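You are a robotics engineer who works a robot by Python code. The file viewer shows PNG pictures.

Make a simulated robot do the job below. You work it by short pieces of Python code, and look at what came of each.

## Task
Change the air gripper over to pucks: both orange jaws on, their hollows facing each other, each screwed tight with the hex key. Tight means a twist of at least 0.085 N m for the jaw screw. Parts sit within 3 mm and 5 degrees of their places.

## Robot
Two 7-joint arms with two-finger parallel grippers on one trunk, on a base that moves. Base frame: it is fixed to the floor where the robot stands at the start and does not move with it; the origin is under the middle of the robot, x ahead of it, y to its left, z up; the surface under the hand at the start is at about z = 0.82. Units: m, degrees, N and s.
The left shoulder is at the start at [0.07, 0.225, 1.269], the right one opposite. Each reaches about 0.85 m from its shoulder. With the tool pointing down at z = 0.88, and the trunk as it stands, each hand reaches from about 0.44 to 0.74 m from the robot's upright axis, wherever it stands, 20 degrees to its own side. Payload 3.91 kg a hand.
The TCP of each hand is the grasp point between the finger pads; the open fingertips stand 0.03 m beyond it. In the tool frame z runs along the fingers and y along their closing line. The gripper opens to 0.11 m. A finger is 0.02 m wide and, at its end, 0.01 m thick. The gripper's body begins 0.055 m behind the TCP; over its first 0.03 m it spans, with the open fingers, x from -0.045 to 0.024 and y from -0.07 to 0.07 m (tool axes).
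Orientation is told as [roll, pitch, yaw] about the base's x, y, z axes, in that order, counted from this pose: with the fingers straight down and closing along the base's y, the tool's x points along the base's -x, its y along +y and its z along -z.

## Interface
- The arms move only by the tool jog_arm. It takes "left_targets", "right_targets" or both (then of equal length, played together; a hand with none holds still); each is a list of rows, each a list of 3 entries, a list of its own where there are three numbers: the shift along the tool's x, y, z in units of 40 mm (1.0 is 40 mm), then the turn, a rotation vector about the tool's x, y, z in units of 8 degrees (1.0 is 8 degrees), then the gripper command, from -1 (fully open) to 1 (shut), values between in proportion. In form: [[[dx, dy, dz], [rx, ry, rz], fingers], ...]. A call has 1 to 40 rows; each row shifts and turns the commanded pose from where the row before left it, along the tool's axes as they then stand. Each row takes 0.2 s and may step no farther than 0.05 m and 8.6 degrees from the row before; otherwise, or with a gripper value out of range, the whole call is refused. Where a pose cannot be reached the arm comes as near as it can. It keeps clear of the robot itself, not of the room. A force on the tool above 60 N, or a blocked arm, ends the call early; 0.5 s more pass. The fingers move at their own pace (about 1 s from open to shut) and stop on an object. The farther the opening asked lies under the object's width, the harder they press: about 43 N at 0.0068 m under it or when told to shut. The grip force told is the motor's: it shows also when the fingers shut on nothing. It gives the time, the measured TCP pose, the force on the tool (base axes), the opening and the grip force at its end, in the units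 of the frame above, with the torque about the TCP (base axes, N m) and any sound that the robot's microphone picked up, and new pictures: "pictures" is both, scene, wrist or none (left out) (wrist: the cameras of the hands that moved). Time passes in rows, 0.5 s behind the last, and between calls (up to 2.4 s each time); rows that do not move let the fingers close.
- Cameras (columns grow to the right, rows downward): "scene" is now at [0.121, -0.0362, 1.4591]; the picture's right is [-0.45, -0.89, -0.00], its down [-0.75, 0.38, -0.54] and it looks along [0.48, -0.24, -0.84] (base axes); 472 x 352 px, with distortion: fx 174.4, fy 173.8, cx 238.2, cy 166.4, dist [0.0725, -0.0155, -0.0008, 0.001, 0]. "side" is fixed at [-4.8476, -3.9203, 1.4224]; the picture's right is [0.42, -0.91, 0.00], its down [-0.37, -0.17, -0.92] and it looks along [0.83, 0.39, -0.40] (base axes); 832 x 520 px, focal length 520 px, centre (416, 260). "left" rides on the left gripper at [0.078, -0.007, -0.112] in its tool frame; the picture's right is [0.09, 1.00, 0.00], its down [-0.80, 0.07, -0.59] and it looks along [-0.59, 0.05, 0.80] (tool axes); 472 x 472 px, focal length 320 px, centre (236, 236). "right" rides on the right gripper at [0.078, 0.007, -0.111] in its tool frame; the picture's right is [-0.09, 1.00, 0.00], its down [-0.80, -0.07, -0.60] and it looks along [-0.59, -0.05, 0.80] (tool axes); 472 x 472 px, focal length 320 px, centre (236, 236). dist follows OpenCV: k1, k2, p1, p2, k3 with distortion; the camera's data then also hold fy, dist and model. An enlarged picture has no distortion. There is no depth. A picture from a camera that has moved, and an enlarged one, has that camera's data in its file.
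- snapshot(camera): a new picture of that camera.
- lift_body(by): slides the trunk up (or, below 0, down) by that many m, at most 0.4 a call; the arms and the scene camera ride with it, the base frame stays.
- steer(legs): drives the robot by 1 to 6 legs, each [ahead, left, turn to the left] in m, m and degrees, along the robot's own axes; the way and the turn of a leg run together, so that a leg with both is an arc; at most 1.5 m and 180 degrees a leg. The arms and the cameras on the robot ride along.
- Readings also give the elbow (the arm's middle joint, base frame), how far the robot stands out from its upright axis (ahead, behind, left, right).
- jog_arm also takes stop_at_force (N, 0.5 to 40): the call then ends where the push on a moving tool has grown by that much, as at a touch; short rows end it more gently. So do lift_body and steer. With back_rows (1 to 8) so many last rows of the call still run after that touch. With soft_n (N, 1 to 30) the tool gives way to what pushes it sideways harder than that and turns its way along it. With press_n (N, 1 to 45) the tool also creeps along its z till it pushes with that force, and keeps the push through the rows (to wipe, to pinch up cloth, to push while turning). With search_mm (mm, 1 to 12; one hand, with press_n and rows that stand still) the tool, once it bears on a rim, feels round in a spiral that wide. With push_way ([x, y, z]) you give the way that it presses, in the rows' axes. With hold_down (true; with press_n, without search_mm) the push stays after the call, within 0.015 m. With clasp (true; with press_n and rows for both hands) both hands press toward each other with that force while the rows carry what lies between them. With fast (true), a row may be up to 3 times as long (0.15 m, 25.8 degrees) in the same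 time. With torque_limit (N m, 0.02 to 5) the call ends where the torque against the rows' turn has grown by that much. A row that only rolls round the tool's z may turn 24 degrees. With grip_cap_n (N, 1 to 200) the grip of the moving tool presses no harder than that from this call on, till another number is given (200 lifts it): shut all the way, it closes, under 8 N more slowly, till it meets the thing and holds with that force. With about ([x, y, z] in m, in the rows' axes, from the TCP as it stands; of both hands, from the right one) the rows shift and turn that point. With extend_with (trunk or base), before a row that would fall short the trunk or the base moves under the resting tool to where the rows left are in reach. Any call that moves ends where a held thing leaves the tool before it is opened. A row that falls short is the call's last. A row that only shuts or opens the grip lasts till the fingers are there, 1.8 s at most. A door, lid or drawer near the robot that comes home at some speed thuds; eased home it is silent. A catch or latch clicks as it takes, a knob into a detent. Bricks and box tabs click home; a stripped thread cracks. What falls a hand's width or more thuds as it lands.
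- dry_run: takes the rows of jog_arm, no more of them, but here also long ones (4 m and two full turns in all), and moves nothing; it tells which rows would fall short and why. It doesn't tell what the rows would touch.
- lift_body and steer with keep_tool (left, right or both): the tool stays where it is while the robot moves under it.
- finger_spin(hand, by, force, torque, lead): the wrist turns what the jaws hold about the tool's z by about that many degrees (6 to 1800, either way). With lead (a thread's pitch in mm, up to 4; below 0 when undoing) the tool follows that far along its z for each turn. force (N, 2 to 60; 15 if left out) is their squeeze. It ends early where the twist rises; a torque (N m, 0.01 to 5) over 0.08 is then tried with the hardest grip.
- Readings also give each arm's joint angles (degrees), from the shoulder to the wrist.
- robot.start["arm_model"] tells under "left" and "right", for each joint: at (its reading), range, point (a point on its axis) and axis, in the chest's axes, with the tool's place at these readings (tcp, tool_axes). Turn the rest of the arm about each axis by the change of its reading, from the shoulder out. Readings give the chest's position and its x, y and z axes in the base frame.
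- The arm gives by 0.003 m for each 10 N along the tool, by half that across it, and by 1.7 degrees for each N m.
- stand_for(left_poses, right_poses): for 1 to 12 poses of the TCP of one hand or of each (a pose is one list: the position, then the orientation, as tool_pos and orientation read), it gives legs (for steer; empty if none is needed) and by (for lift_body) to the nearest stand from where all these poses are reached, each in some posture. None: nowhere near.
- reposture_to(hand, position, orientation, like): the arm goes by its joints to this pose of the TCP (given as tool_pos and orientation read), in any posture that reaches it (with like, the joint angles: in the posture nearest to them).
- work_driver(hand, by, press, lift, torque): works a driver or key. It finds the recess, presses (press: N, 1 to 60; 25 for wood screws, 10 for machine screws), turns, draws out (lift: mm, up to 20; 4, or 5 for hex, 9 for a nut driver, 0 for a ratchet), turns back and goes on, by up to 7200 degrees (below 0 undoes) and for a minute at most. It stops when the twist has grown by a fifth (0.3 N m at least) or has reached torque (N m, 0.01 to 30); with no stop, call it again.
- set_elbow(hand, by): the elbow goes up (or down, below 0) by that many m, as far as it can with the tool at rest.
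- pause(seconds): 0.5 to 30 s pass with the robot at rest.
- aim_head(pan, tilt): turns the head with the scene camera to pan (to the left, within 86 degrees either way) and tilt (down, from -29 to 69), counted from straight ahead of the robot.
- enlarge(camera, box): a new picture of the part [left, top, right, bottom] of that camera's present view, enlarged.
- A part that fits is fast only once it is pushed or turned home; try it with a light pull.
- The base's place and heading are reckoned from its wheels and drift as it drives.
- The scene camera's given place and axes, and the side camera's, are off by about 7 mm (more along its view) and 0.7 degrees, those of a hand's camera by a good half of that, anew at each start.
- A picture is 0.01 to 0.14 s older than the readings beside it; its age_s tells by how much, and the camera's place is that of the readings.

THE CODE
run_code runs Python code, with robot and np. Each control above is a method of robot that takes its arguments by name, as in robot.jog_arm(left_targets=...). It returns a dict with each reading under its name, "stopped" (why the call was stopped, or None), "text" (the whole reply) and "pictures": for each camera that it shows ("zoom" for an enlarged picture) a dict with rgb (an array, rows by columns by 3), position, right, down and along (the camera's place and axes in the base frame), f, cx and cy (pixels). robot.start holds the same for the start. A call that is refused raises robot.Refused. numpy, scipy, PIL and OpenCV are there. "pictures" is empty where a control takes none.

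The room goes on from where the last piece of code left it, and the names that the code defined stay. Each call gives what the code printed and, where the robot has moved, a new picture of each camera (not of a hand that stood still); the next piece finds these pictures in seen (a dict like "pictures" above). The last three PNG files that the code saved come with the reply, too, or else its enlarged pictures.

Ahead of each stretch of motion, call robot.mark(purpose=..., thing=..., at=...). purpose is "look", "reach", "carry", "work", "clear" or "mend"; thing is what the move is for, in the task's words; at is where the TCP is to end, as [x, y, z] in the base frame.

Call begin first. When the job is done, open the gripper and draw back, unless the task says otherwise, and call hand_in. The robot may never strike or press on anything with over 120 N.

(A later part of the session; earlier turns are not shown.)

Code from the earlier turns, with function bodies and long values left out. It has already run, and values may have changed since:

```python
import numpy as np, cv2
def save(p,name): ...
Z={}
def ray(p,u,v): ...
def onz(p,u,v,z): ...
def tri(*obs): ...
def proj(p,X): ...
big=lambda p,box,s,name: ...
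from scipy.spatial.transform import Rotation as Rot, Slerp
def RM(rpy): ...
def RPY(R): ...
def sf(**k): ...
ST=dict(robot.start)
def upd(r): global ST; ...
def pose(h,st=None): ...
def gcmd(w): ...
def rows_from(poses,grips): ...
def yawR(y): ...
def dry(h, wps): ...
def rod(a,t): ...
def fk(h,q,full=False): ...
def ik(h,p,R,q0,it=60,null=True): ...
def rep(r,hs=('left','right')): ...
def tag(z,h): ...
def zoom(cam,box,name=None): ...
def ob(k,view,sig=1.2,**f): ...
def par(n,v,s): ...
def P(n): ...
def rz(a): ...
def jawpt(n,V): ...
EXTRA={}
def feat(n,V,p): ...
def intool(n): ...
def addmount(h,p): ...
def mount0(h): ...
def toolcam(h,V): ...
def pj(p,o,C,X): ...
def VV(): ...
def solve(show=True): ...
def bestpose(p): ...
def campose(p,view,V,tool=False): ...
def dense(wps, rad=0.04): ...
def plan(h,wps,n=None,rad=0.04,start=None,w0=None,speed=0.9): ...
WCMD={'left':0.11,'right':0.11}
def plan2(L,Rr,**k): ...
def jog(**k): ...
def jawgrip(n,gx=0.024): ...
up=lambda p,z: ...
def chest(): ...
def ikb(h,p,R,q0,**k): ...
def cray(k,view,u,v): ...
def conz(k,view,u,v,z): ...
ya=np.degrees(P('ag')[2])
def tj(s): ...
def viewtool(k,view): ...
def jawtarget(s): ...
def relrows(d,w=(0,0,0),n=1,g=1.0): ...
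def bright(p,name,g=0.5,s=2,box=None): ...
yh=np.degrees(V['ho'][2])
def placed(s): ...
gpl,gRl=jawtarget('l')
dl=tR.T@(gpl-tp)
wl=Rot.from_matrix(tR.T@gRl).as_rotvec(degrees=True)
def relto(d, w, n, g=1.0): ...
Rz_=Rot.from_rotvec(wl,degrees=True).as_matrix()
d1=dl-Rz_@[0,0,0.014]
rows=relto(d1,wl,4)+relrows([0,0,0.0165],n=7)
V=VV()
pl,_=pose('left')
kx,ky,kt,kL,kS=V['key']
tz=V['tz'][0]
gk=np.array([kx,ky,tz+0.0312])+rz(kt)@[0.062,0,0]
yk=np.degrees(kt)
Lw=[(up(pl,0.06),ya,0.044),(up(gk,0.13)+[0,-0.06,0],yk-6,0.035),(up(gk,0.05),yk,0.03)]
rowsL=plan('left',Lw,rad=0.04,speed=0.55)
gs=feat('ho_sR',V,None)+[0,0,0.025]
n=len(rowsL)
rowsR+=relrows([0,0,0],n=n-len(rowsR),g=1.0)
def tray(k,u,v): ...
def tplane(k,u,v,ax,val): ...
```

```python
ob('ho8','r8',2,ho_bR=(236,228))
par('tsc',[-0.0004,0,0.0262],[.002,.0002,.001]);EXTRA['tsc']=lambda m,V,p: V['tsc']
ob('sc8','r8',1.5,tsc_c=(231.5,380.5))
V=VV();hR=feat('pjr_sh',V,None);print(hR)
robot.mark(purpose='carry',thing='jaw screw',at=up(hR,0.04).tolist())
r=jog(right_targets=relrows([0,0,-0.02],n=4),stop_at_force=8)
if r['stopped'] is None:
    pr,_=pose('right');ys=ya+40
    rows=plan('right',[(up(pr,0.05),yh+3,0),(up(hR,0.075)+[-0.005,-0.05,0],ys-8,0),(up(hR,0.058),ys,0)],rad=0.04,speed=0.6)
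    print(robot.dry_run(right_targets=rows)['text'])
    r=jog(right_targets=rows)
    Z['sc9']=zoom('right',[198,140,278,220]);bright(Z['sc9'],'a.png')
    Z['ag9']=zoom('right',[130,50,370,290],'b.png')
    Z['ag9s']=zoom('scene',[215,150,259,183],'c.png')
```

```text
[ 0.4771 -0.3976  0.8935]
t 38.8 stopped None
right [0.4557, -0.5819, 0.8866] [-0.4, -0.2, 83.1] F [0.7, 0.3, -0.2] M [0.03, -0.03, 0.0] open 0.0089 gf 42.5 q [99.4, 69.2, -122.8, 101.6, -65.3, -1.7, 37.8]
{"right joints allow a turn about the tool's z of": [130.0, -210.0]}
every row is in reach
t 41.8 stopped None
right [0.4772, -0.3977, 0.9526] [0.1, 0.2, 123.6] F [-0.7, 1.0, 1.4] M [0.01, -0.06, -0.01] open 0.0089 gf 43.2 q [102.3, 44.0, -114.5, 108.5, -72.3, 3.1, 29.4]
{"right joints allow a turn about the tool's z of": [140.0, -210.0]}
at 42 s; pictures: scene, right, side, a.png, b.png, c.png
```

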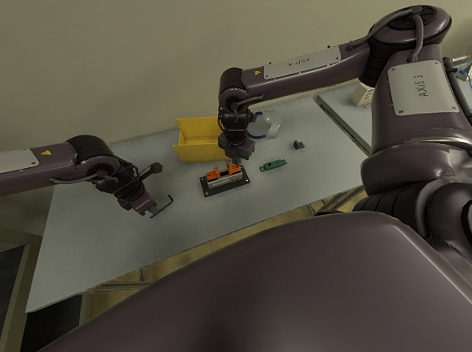

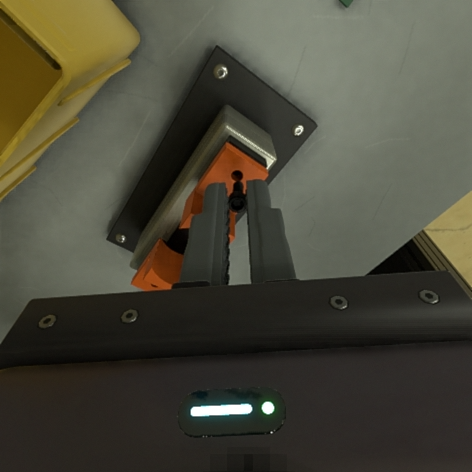

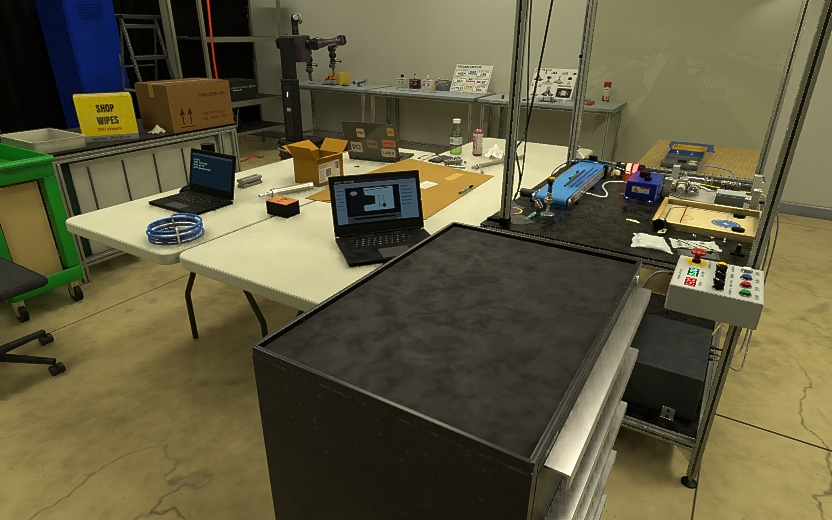

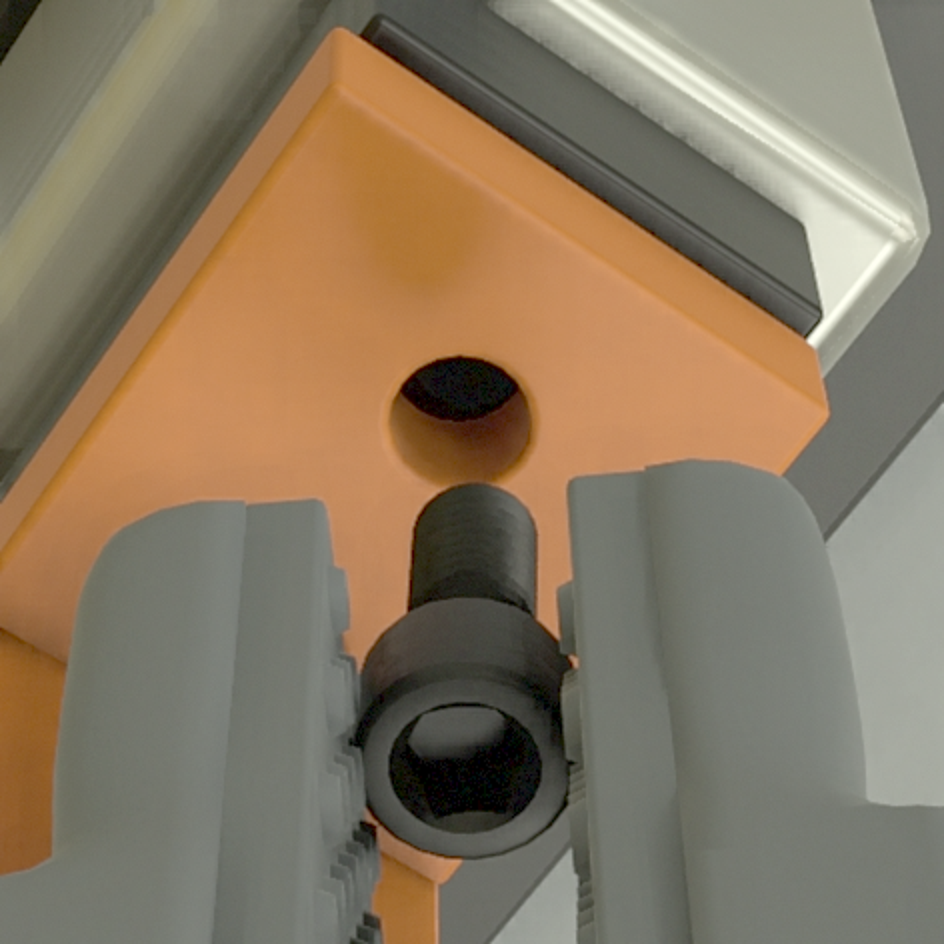

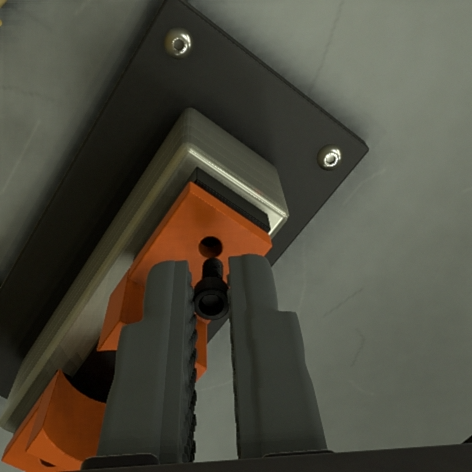

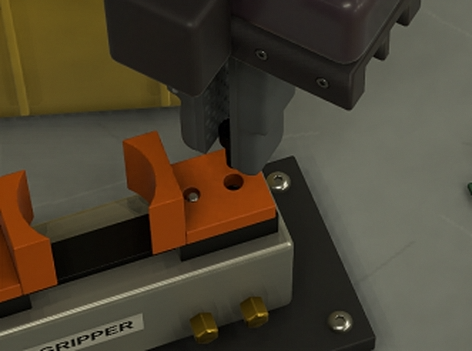

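```python
ob('sc9','r9',1.5,pjr_sh=(230,211),pjr_brT=(168,43.5),pjr_blT=(414.5,207),tsc_c=(232,383))
ob('ag9','r9',ag_bfR=(178,44),ag_bnR=(331,159))
solve(False);V=VV()
tp,tR=viewtool('sc9','r9');hR=feat('pjr_sh',V,None)
print(tp,RPY(tR),'hole in tool',tR.T@(hR-tp),'slide hole',tR.T@(feat('ag_hR',V,None)-tp),'screw',V['tsc'],V['pjr'])
print('tip',tplane('sc9',238,270,0,V['tsc'][0]),[tplane('sc9',238,270,2,z) for z in (0.044,0.046,0.048)])
```

```text
rms 0.6233224748332946
  big ('jl4', 'l4', 'tjl_wlH') [-3.0864 -0.397 ]
[ 0.4776 -0.3975  0.9521] [  0.1564   0.2576 123.547 ] hole in tool [-0.0006  0.0002  0.0588] slide hole [-0.0005  0.0007  0.0662] screw [-0.0006 -0.0001  0.0261] [ 0.0004 -0.0004  0.0016]
tip [-0.0006  0.0007  0.0463] [array([0.0006, 0.0008, 0.044 ]), array([-0.0004,  0.0007,  0.046 ]), array([-0.0015,  0.0006,  0.048 ])]
at 42 s; pictures: none, as the robot has not moved
```

```python
robot.mark(purpose='carry',thing='jaw screw',at=up(hR,0.038).tolist())
rows=relrows([0,-0.0003,0.010],n=2)+relrows([0,0,0.006],n=3)+relrows([0,0.0008,0.004],n=2)+relrows([0,0,0.005],n=3)
r=jog(right_targets=rows,stop_at_force=5)
Z['sc10']=zoom('right',[198,140,278,220]);bright(Z['sc10'],'a.png')
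Z['ag10s']=zoom('scene',[215,150,259,183],'c.png')
```

```text
t 44.5 stopped stopped in row 10 (right hand): the force on the tool changed by as much as was asked; the commanded pose now lies on the row's line, as far along as the tool got
right [0.4767, -0.397, 0.9298] [0.2, 0.2, 123.6] F [-1.0, 0.0, -1.3] M [0.0, 0.04, 0.04] open 0.0088 gf 43.3 q [99.5, 43.5, -115.4, 107.1, -70.1, 0.8, 28.7]
{"right joints allow a turn about the tool's z of": [140.0, -210.0], 'stopped in row 10 (right hand)': "the force on the tool changed by as much as was asked; the commanded pose now lies on the row's line, as far along as the tool got"}
at 45 s; pictures: scene, right, side, a.png, c.png
```

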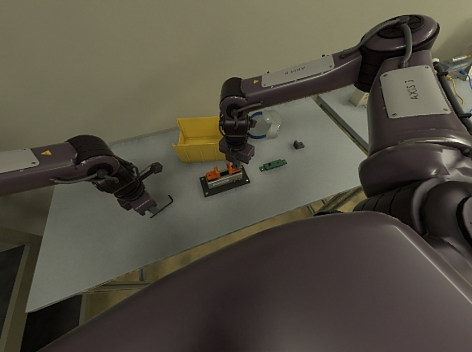

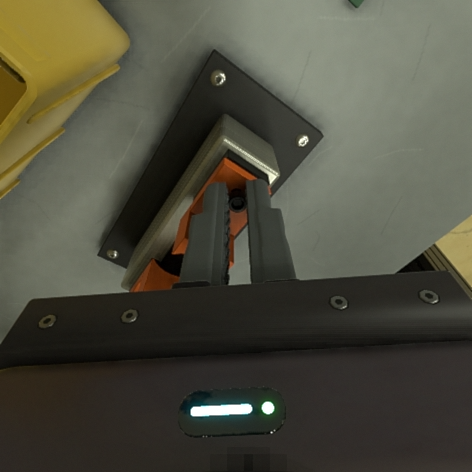

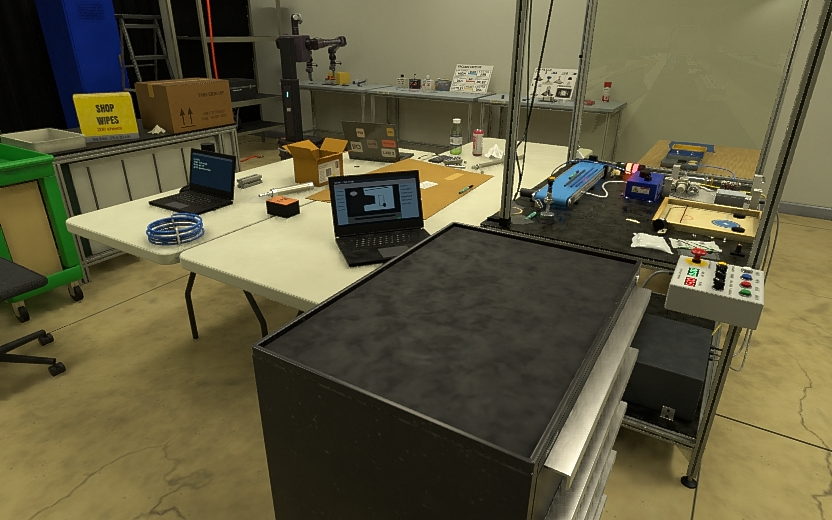

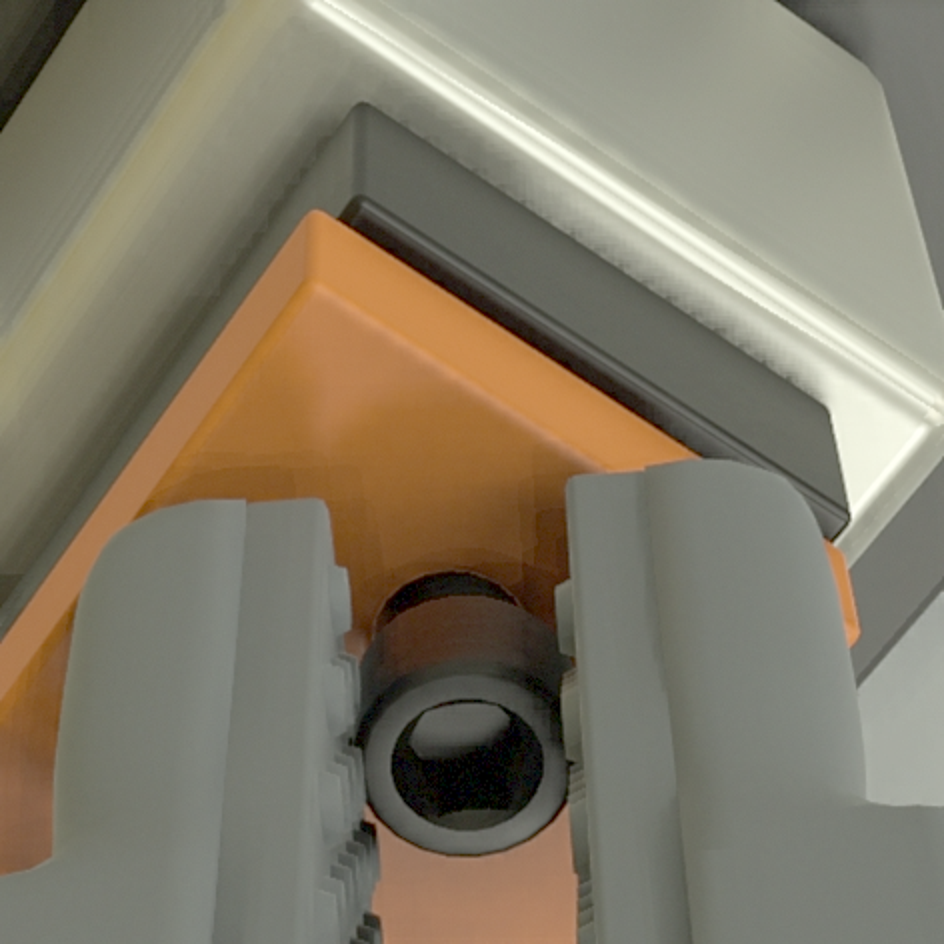

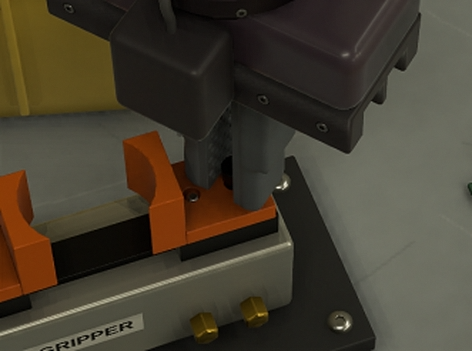

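```python
robot.mark(purpose='work',thing='jaw screw',at=ST['right_tool_pos'])
r=robot.finger_spin(hand='right',by=90,force=15,torque=0.04,lead=1.0);rep(r,['right'])
Z['sc11']=zoom('right',[198,140,278,220]);bright(Z['sc11'],'a.png')
Z['ag11s']=zoom('scene',[215,150,259,183],'c.png')
```

```text
t 51.0 stopped None
right [0.477, -0.3984, 0.9291] [0.0, 0.1, 33.6] F [0.8, -0.4, 0.9] M [0.0, -0.02, -0.02] open 0.0183 gf 0.1 q [80.3, 46.6, -91.2, 104.1, -83.6, -8.6, 113.4]
{'left_mean force': [0.16, -0.1, -0.18], 'right_mean force': [0.06, 0.34, 0.11], 'fingers rolled': 90.0, 'strokes': 2}
at 51 s; pictures: scene, right, side, a.png, c.png
```

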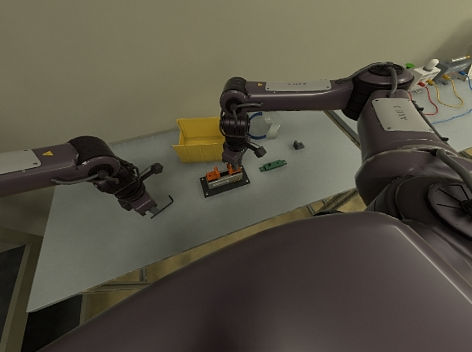

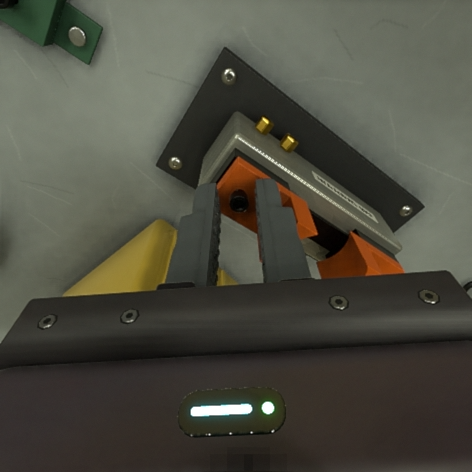

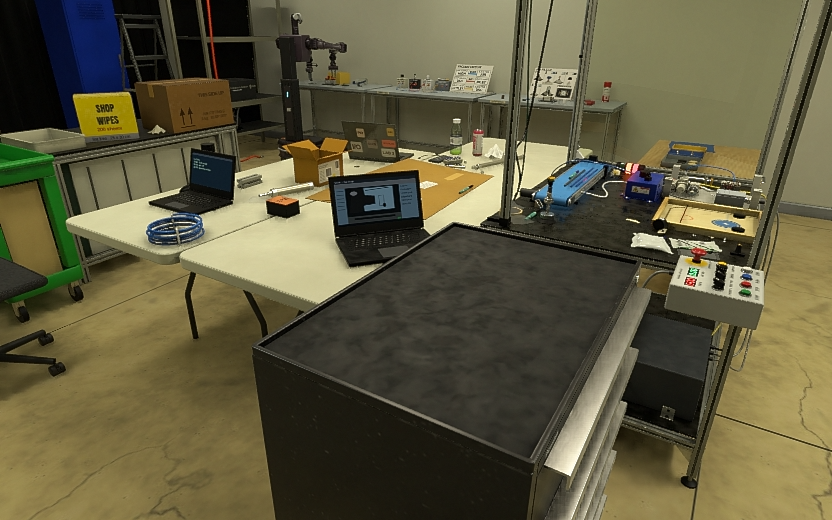

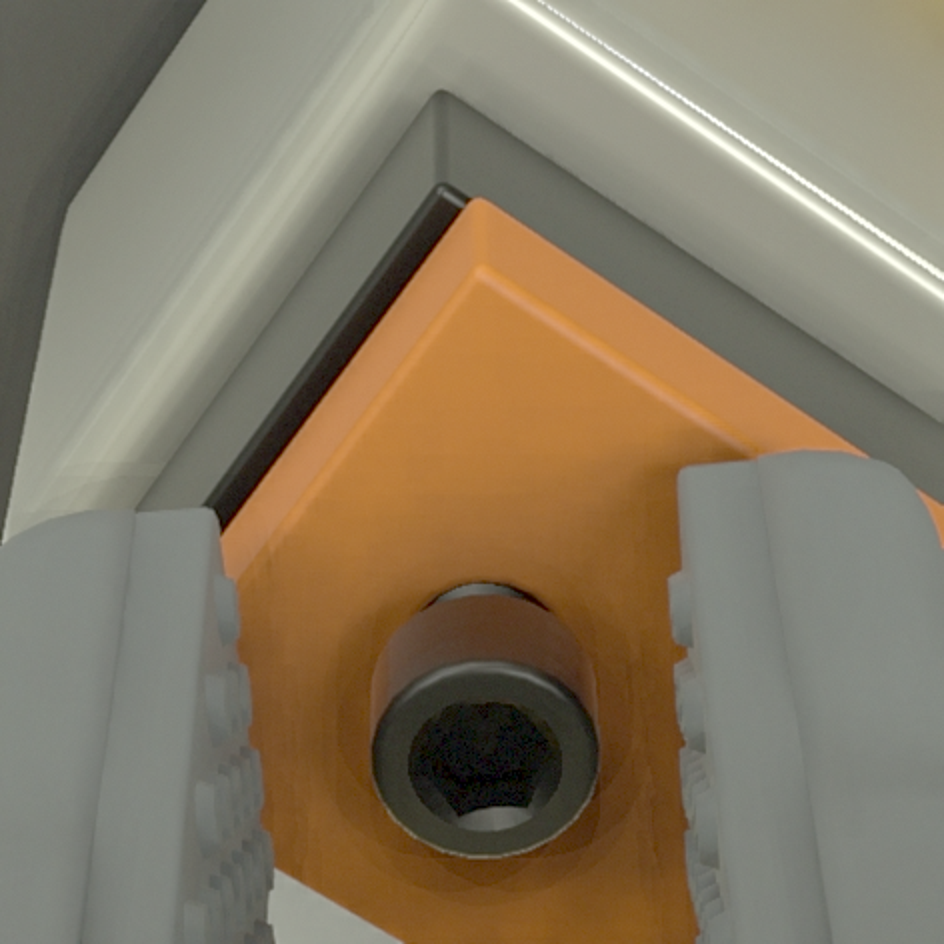

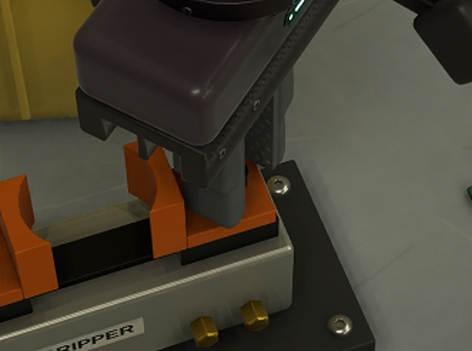

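```python
ob('sc11','r11',1.5,pjr_blT=(242,135))
V=VV();tp,tR=viewtool('sc11',None)
sct=tplane('sc11',242.5,380,2,0.0258);scw=tp+tR@sct
tp10,tR10=viewtool('sc10',None);print(sct,scw,tp10+tR10@tplane('sc10',232.5,382,2,0.0261),feat('ag_hR',V,None))
tgt=np.array([feat('ag_hR',V,None)[0],feat('ag_hR',V,None)[1],0])*0.5+0.5*np.array([scw[0],scw[1],0]);tgt[2]=tp[2]-0.0004
print(tgt)
n=5;y0=RPY(tR)[2];y1=ya+50
ps=[(tp,tR)]+[(tp+(tgt-tp)*i/n,yawR(y0+(y1-y0)*i/n)) for i in range(1,n+1)]
rows=rows_from(ps,[gcmd(0.0183)]*n)
# pure rolls may be 24 degrees a row: keep the small shift in a row of its own
rows=[[[0,0,0],[0,0,-(y1-y0)/n/8],gcmd(0.0183)] for i in range(n)]
d=yawR(y1).T@(tgt-tp);rows+=relrows(d,g=gcmd(0.0183));print(d)
r=jog(right_targets=rows)
r=robot.finger_spin(hand='right',by=1800,force=15,torque=0.04,lead=1.0);rep(r,['right']);print(r['text'][-500:])
Z['sc12']=zoom('right',[198,140,278,220]);bright(Z['sc12'],'a.png')
Z['ag12s']=zoom('scene',[215,150,259,183],'c.png')
```

```text
[-0.0004  0.0008  0.0258] [ 0.4771 -0.3978  0.9033] [ 0.4768 -0.3963  0.9033] [ 0.4767 -0.3978  0.8859]
[ 0.4769 -0.3978  0.9287]
[-0.0009 -0.0003  0.0004]
t 52.6 stopped None
right [0.4763, -0.3993, 0.9297] [0.4, 0.1, 133.5] F [0.5, -0.1, 0.2] M [0.0, -0.03, 0.0] open 0.0183 gf 0.2 q [101.8, 42.9, -117.8, 107.6, -68.9, 2.2, 19.4]
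{"right joints allow a turn about the tool's z of": [150.0, -200.0]}
t 115.7 stopped None
right [0.4777, -0.3981, 0.9259] [0.4, 0.6, 51.9] F [-0.4, 0.3, -0.1] M [-0.02, 0.03, 0.02] open 0.0157 gf 0.0 q [82.9, 46.4, -92.8, 104.5, -83.8, -6.5, 95.9]
{'left_mean force': [-0.02, -0.05, 0.01], 'right_mean force': [-0.36, -0.2, 0.13], 'fingers rolled': 916.0, 'strokes': 9}
moment: [-0.02, 0.03, 0.02]
right_opening: 0.0157
right_gripper_force: 0.0
right_joint angles: [82.9, 46.4, -92.8, 104.5, -83.8, -6.5, 95.9]
right_elbow: [0.3172, -0.6311, 1.228]
trunk travel left (down, up): [-0.756, 0.184]
robot x, y, heading: [0.0282, -0.2016, -0.3]
stands out: [0.516, 0.265, 0.433, 0.496]
chest position: [0.0349, -0.2028, 1.2553]
chest axes: [[1.0, -0.0028, -0.0044], [0.0028, 1.0, 0.0004], [0.0044, -0.0004, 1.0]]
head pan, tilt: [-26.6, 57.2]
fingers rolled: 916.0
strokes: 9
at 116 s; pictures: scene, right, side, a.png, c.png
```

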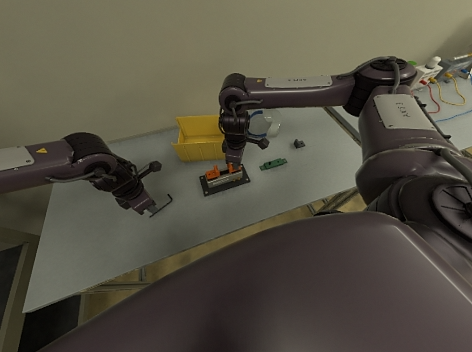

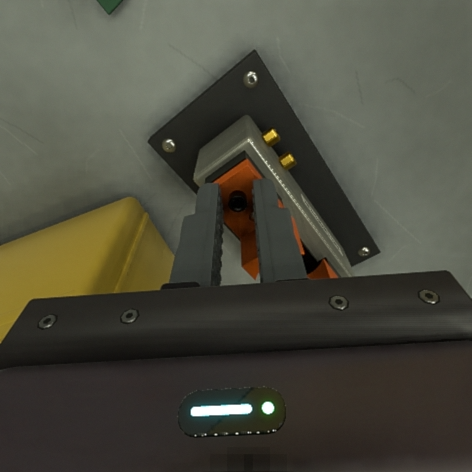

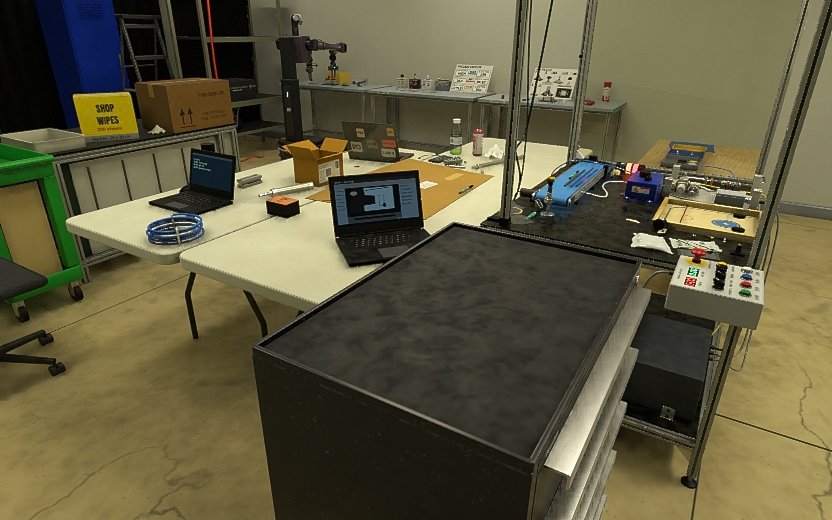

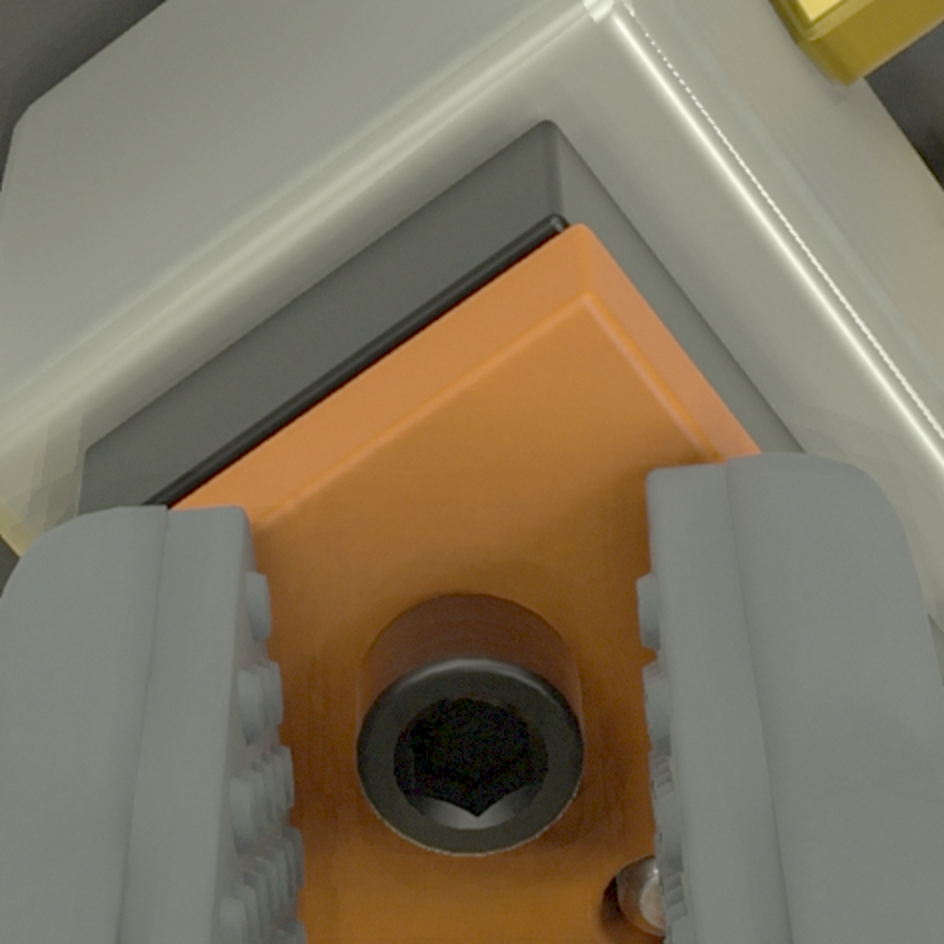

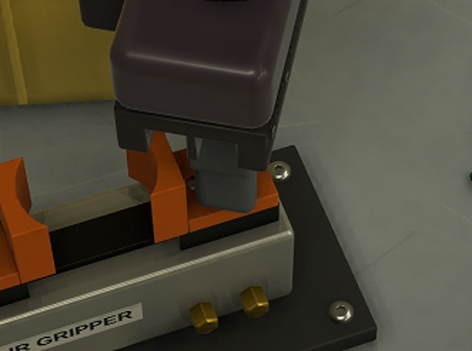

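```python
V=VV();pr,Rr=pose('right');WCMD['right']=0.0157
gs=feat('ho_sL',V,None)+[0,0,0.0255];ys=ya+50
rows=plan('right',[(up(pr,0.045),RPY(Rr)[2],0.0157),(up(gs,0.08)+[0.003,0.04,0],ys-15,0.022),(up(gs,0.014),ys,0.024)],rad=0.025,speed=0.7)
print(len(rows),robot.dry_run(right_targets=rows)['text'])
robot.mark(purpose='reach',thing='second jaw screw',at=gs.tolist())
r=jog(right_targets=rows)
Z['sc13']=zoom('right',[198,140,278,220]);bright(Z['sc13'],'a.png')
Z['ho13']=zoom('right',[150,60,370,280],'b.png')
Z['ag13s']=zoom('scene',[215,150,259,183]);bright(Z['ag13s'],'c.png',0.6)
```

```text
17 every row is in reach
t 119.7 stopped None
right [0.4605, -0.5437, 0.8828] [0.0, 0.0, 133.4] F [0.3, -0.5, 0.0] M [-0.01, 0.0, 0.01] open 0.0265 gf 0.1 q [98.2, 63.5, -123.4, 103.0, -63.6, -2.3, -5.6]
{"right joints allow a turn about the tool's z of": [180.0, -170.0]}
at 120 s; pictures: scene, right, side, a.png, b.png, c.png
```

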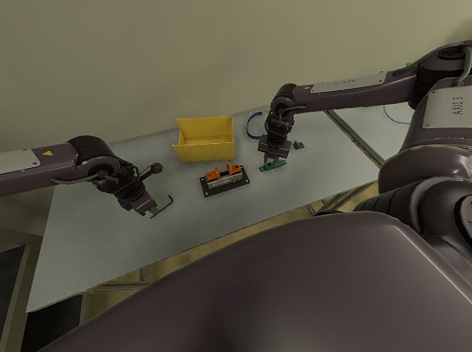

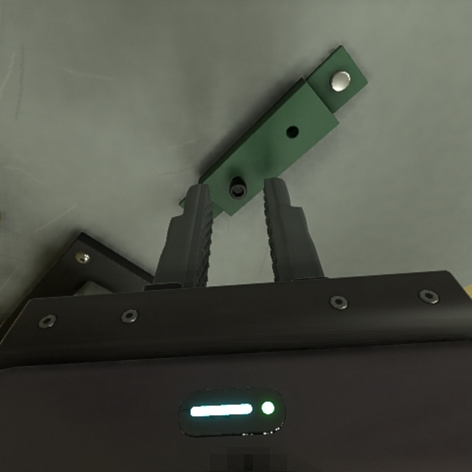

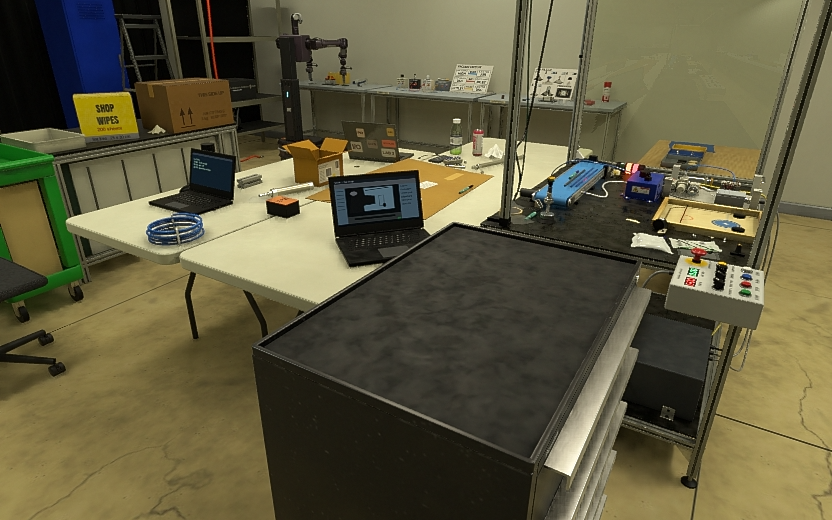

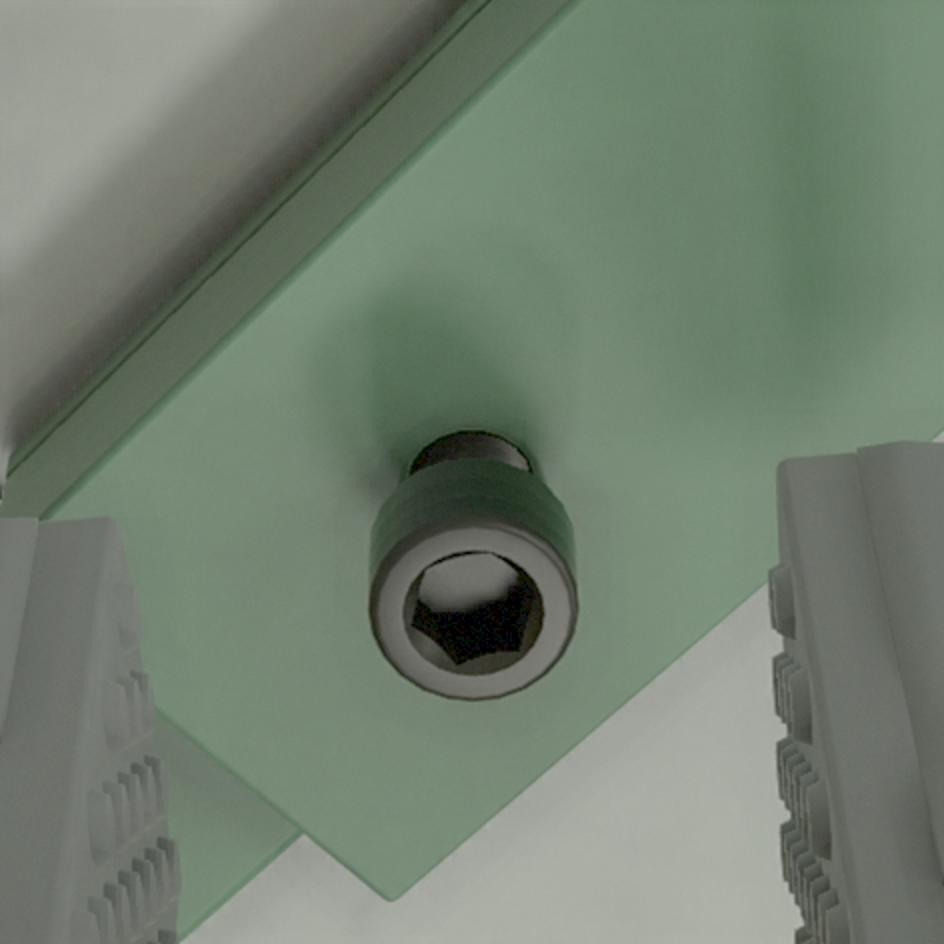

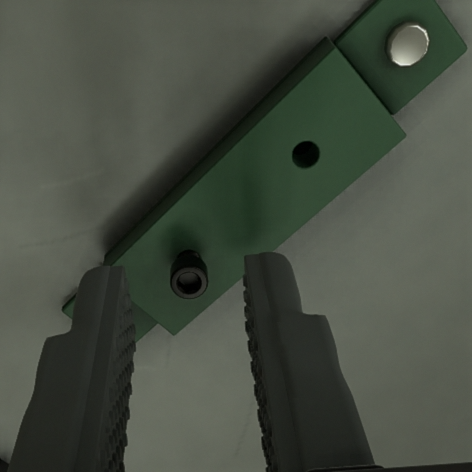

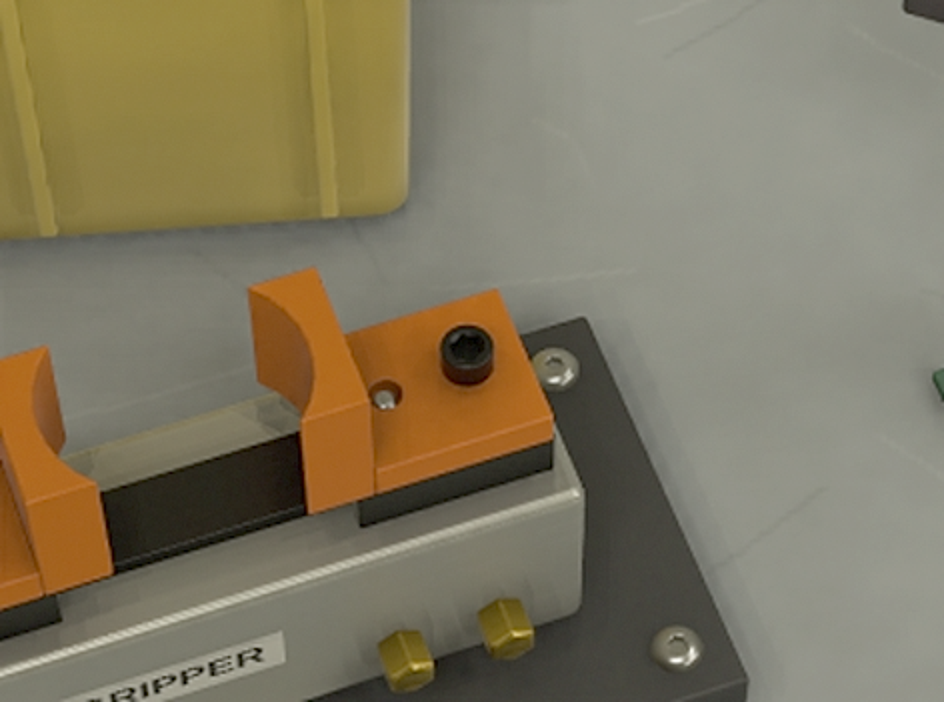

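```python
ob('sc13','r13',1.5,ho_sL=(236.5,305.5));ob('ho13','r13',ho_bR=(409,45))
ob('ag8s','s8',pjl_sh=(87,227),pjl_ph=(124,215),pjr_sh=(331,153),pjr_ph=(294,164),ag_bfL=(23,258),ag_bfR=(369,152),ag_bnR=(422,270))
solve(False);V=VV();tp,tR=viewtool('sc13','r13');s=tR.T@(feat('ho_sL',V,None)-tp);print(tp,s,V['pjl'],V['pjr'])
d=s-[0,0,0.0256]
r=jog(right_targets=relrows(d,n=4,g=gcmd(0.02))+relrows([0,0,0],g=gcmd(0.02))+relrows([0,0,0],g=1))
Z['sc14']=zoom('right',[198,140,278,220]);bright(Z['sc14'],'a.png')
hL=feat('pjl_sh',V,None)
if 0.007<r['right_opening']<0.011:
    robot.mark(purpose='carry',thing='second jaw screw',at=up(hL,0.038).tolist())
    pr,_=pose('right')
    rows=plan('right',[(up(pr,0.06),ys,0),(up(hL,0.095)+[-0.015,-0.16,0],ys,0),(up(hL,0.095)+[0,-0.012,0],ys,0),(up(hL,0.058),ys,0)],rad=0.03,speed=0.6)
    print(len(rows),robot.dry_run(right_targets=rows)['text'])
    r=jog(right_targets=rows)
    Z['sc15']=zoom('right',[198,140,278,220]);bright(Z['sc15'],'b.png')
    Z['ag15']=zoom('right',[130,0,430,300],'c.png')
```

```text
rms 0.6129679671814419
  big ('jl4', 'l4', 'tjl_wlH') [-3.0655 -0.4005]
[ 0.4615 -0.5433  0.8826] [-0.001   0.0004  0.0404] [ 0.0004  0.0006 -0.003 ] [ 0.0004 -0.0004  0.0017]
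t 121.6 stopped None
right [0.4597, -0.5417, 0.8677] [-0.1, 0.1, 133.4] F [0.1, -1.0, 0.1] M [0.02, -0.01, 0.02] open 0.0088 gf 43.2 q [95.9, 62.7, -123.7, 101.9, -61.3, -3.2, -5.9]
{'left_mean force': [-0.22, 0.0, -0.05], 'right_mean force': [0.09, -0.26, 0.4], "right joints allow a turn about the tool's z of": [180.0, -170.0]}
14 every row is in reach
t 125.4 stopped None
right [0.4897, -0.2931, 0.9498] [-0.1, 0.1, 133.4] F [0.1, 0.7, -0.4] M [0.01, -0.01, -0.03] open 0.0087 gf 42.6 q [102.0, 24.9, -114.3, 101.0, -69.1, 6.7, 31.5]
{"right joints allow a turn about the tool's z of": [140.0, -220.0]}
at 125 s; pictures: scene, right, side, a.png, b.png, c.png
```

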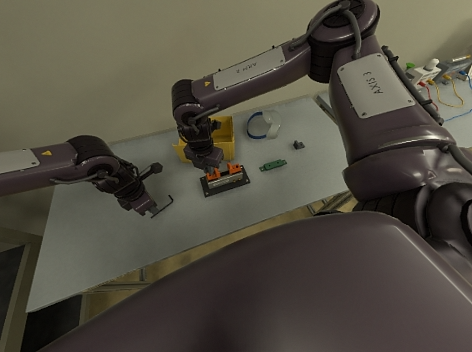

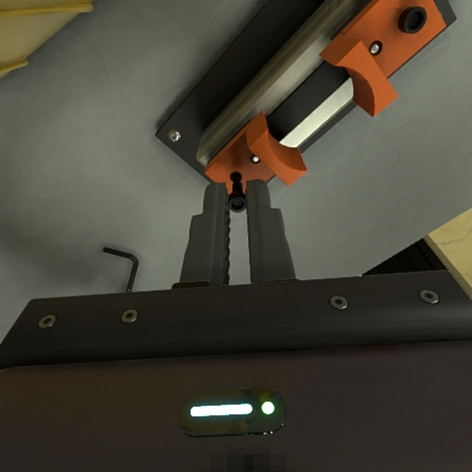

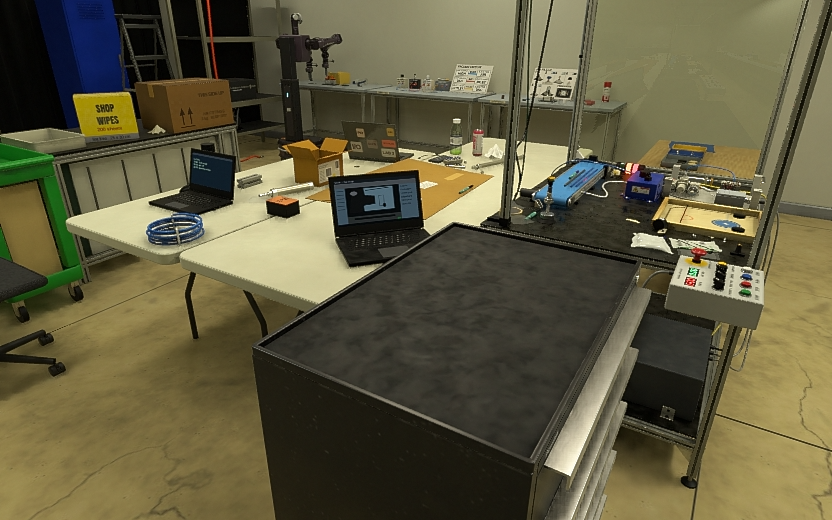

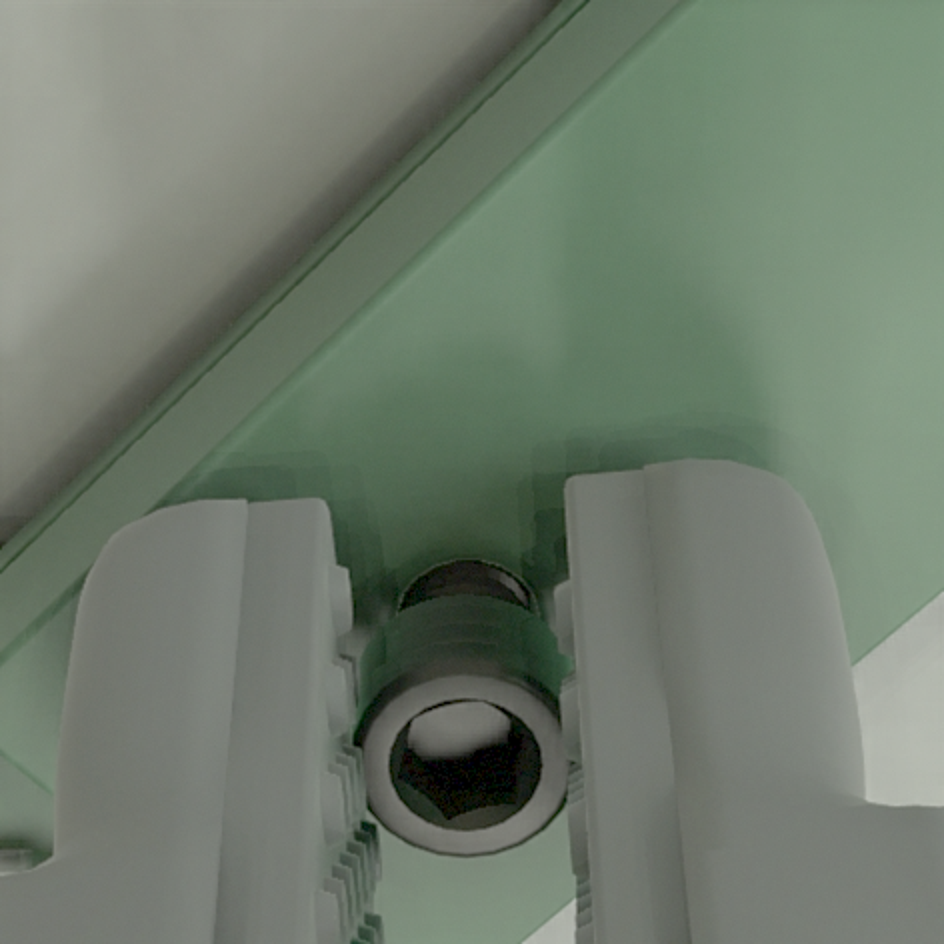

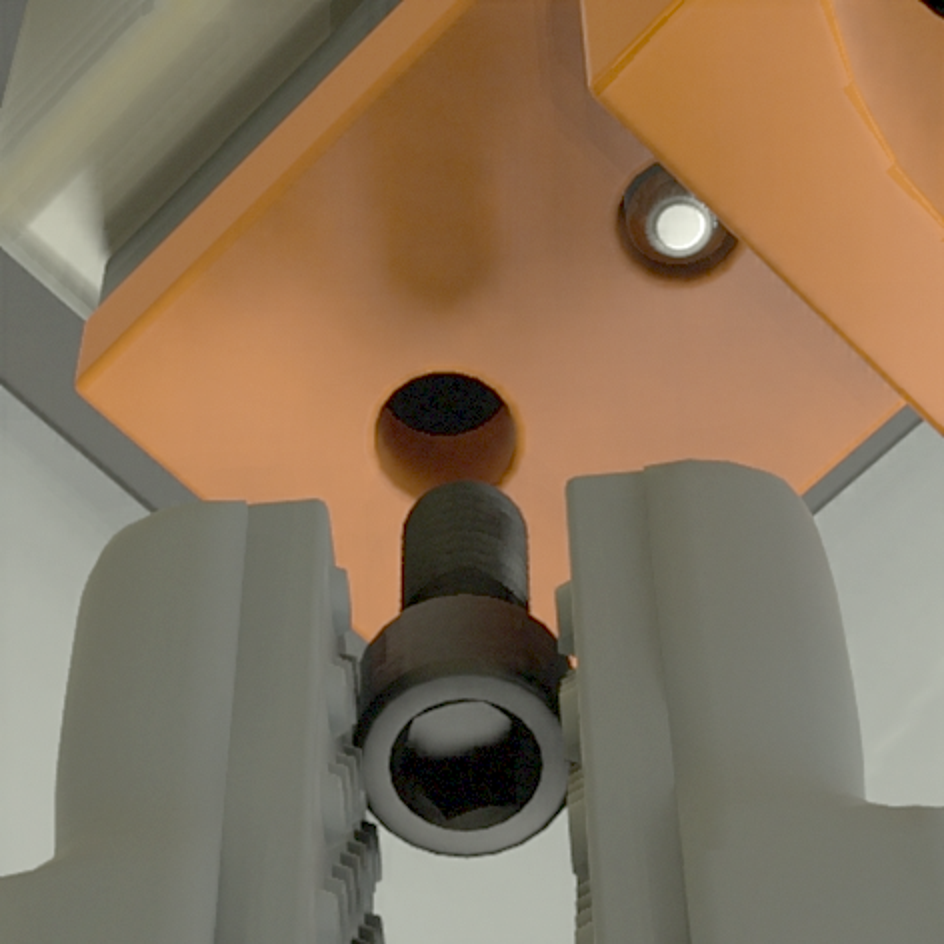

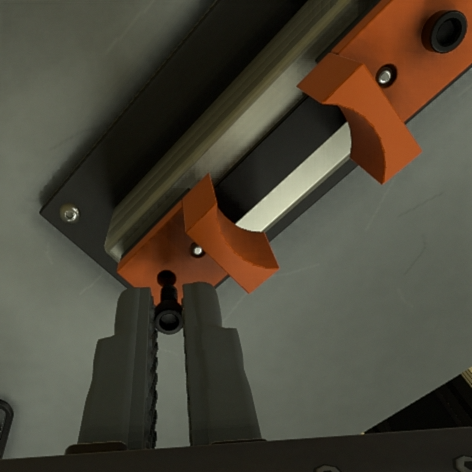

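```python
ob('sc15','r15',1.5,pjl_sh=(224,218),pjl_blT=(38.5,193),pjl_wlH=(297,46),ag_pL=(340,114))
ob('ag15','r15',ag_bfL=(69,214),ag_pR=(385,77),pjl_flH=(209,173),pjl_frH=(279,268),pjl_wrH=(248,293),pjr_wlH=(421,152),pjr_flH=(383,184))
solve(False);V=VV();tp,tR=viewtool('sc15','r15')
a=tR.T@(feat('pjl_sh',V,None)-tp);b=tR.T@(feat('ag_hL',V,None)-tp);tip=tplane('sc15',232.5,268.5,2,0.046);hd=tplane('sc15',232.5,382,2,0.0261)
print(tp,RPY(tR),a,b,tip,hd,V['pjl'])
d=0.7*a+0.3*b-tip
robot.mark(purpose='carry',thing='second jaw screw',at=up(hL,0.036).tolist())
rows=relrows([d[0],d[1],0.006],n=2)+relrows([0,0,0.008],n=3)+relrows([0.5*(b-a)[0],0.5*(b-a)[1],0.004],n=2)+relrows([0,0,0.005],n=3)
r=jog(right_targets=rows,stop_at_force=5)
Z['sc16']=zoom('right',[198,140,278,220]);bright(Z['sc16'],'a.png')
Z['scR15']=zoom('right',[372,0,452,80]);bright(Z['scR15'],'b.png')
```

```text
rms 1.3526847599233225
  big ('fl1', 'l@0', 'fin_mm') [1.5389 7.5721]
  big ('jl4', 'l4', 'tjl_wlH') [-3.0783 -0.456 ]
  big ('ag15', 'r15', 'pjl_flH') [ 6.7843 29.1487]
[ 0.4892 -0.2918  0.9501] [ -0.0814   0.1365 133.3552] [-0.0003 -0.0006  0.0569] [-0.0012 -0.0007  0.0643] [-0.0002  0.0002  0.046 ] [-0.0006 -0.0001  0.0261] [0.0007 0.0007 0.0062]
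t 128.1 stopped stopped in row 10 (right hand): the force on the tool changed by as much as was asked; the commanded pose now lies on the row's line, as far along as the tool got
right [0.4887, -0.2905, 0.9284] [-0.1, 0.0, 133.4] F [-2.6, 1.2, -1.4] M [0.12, 0.02, 0.0] open 0.0087 gf 43.5 q [99.4, 24.1, -115.3, 99.4, -67.2, 4.8, 30.8]
{"right joints allow a turn about the tool's z of": [140.0, -220.0], 'stopped in row 10 (right hand)': "the force on the tool changed by as much as was asked; the commanded pose now lies on the row's line, as far along as the tool got"}
at 128 s; pictures: scene, right, side, a.png, b.png
```

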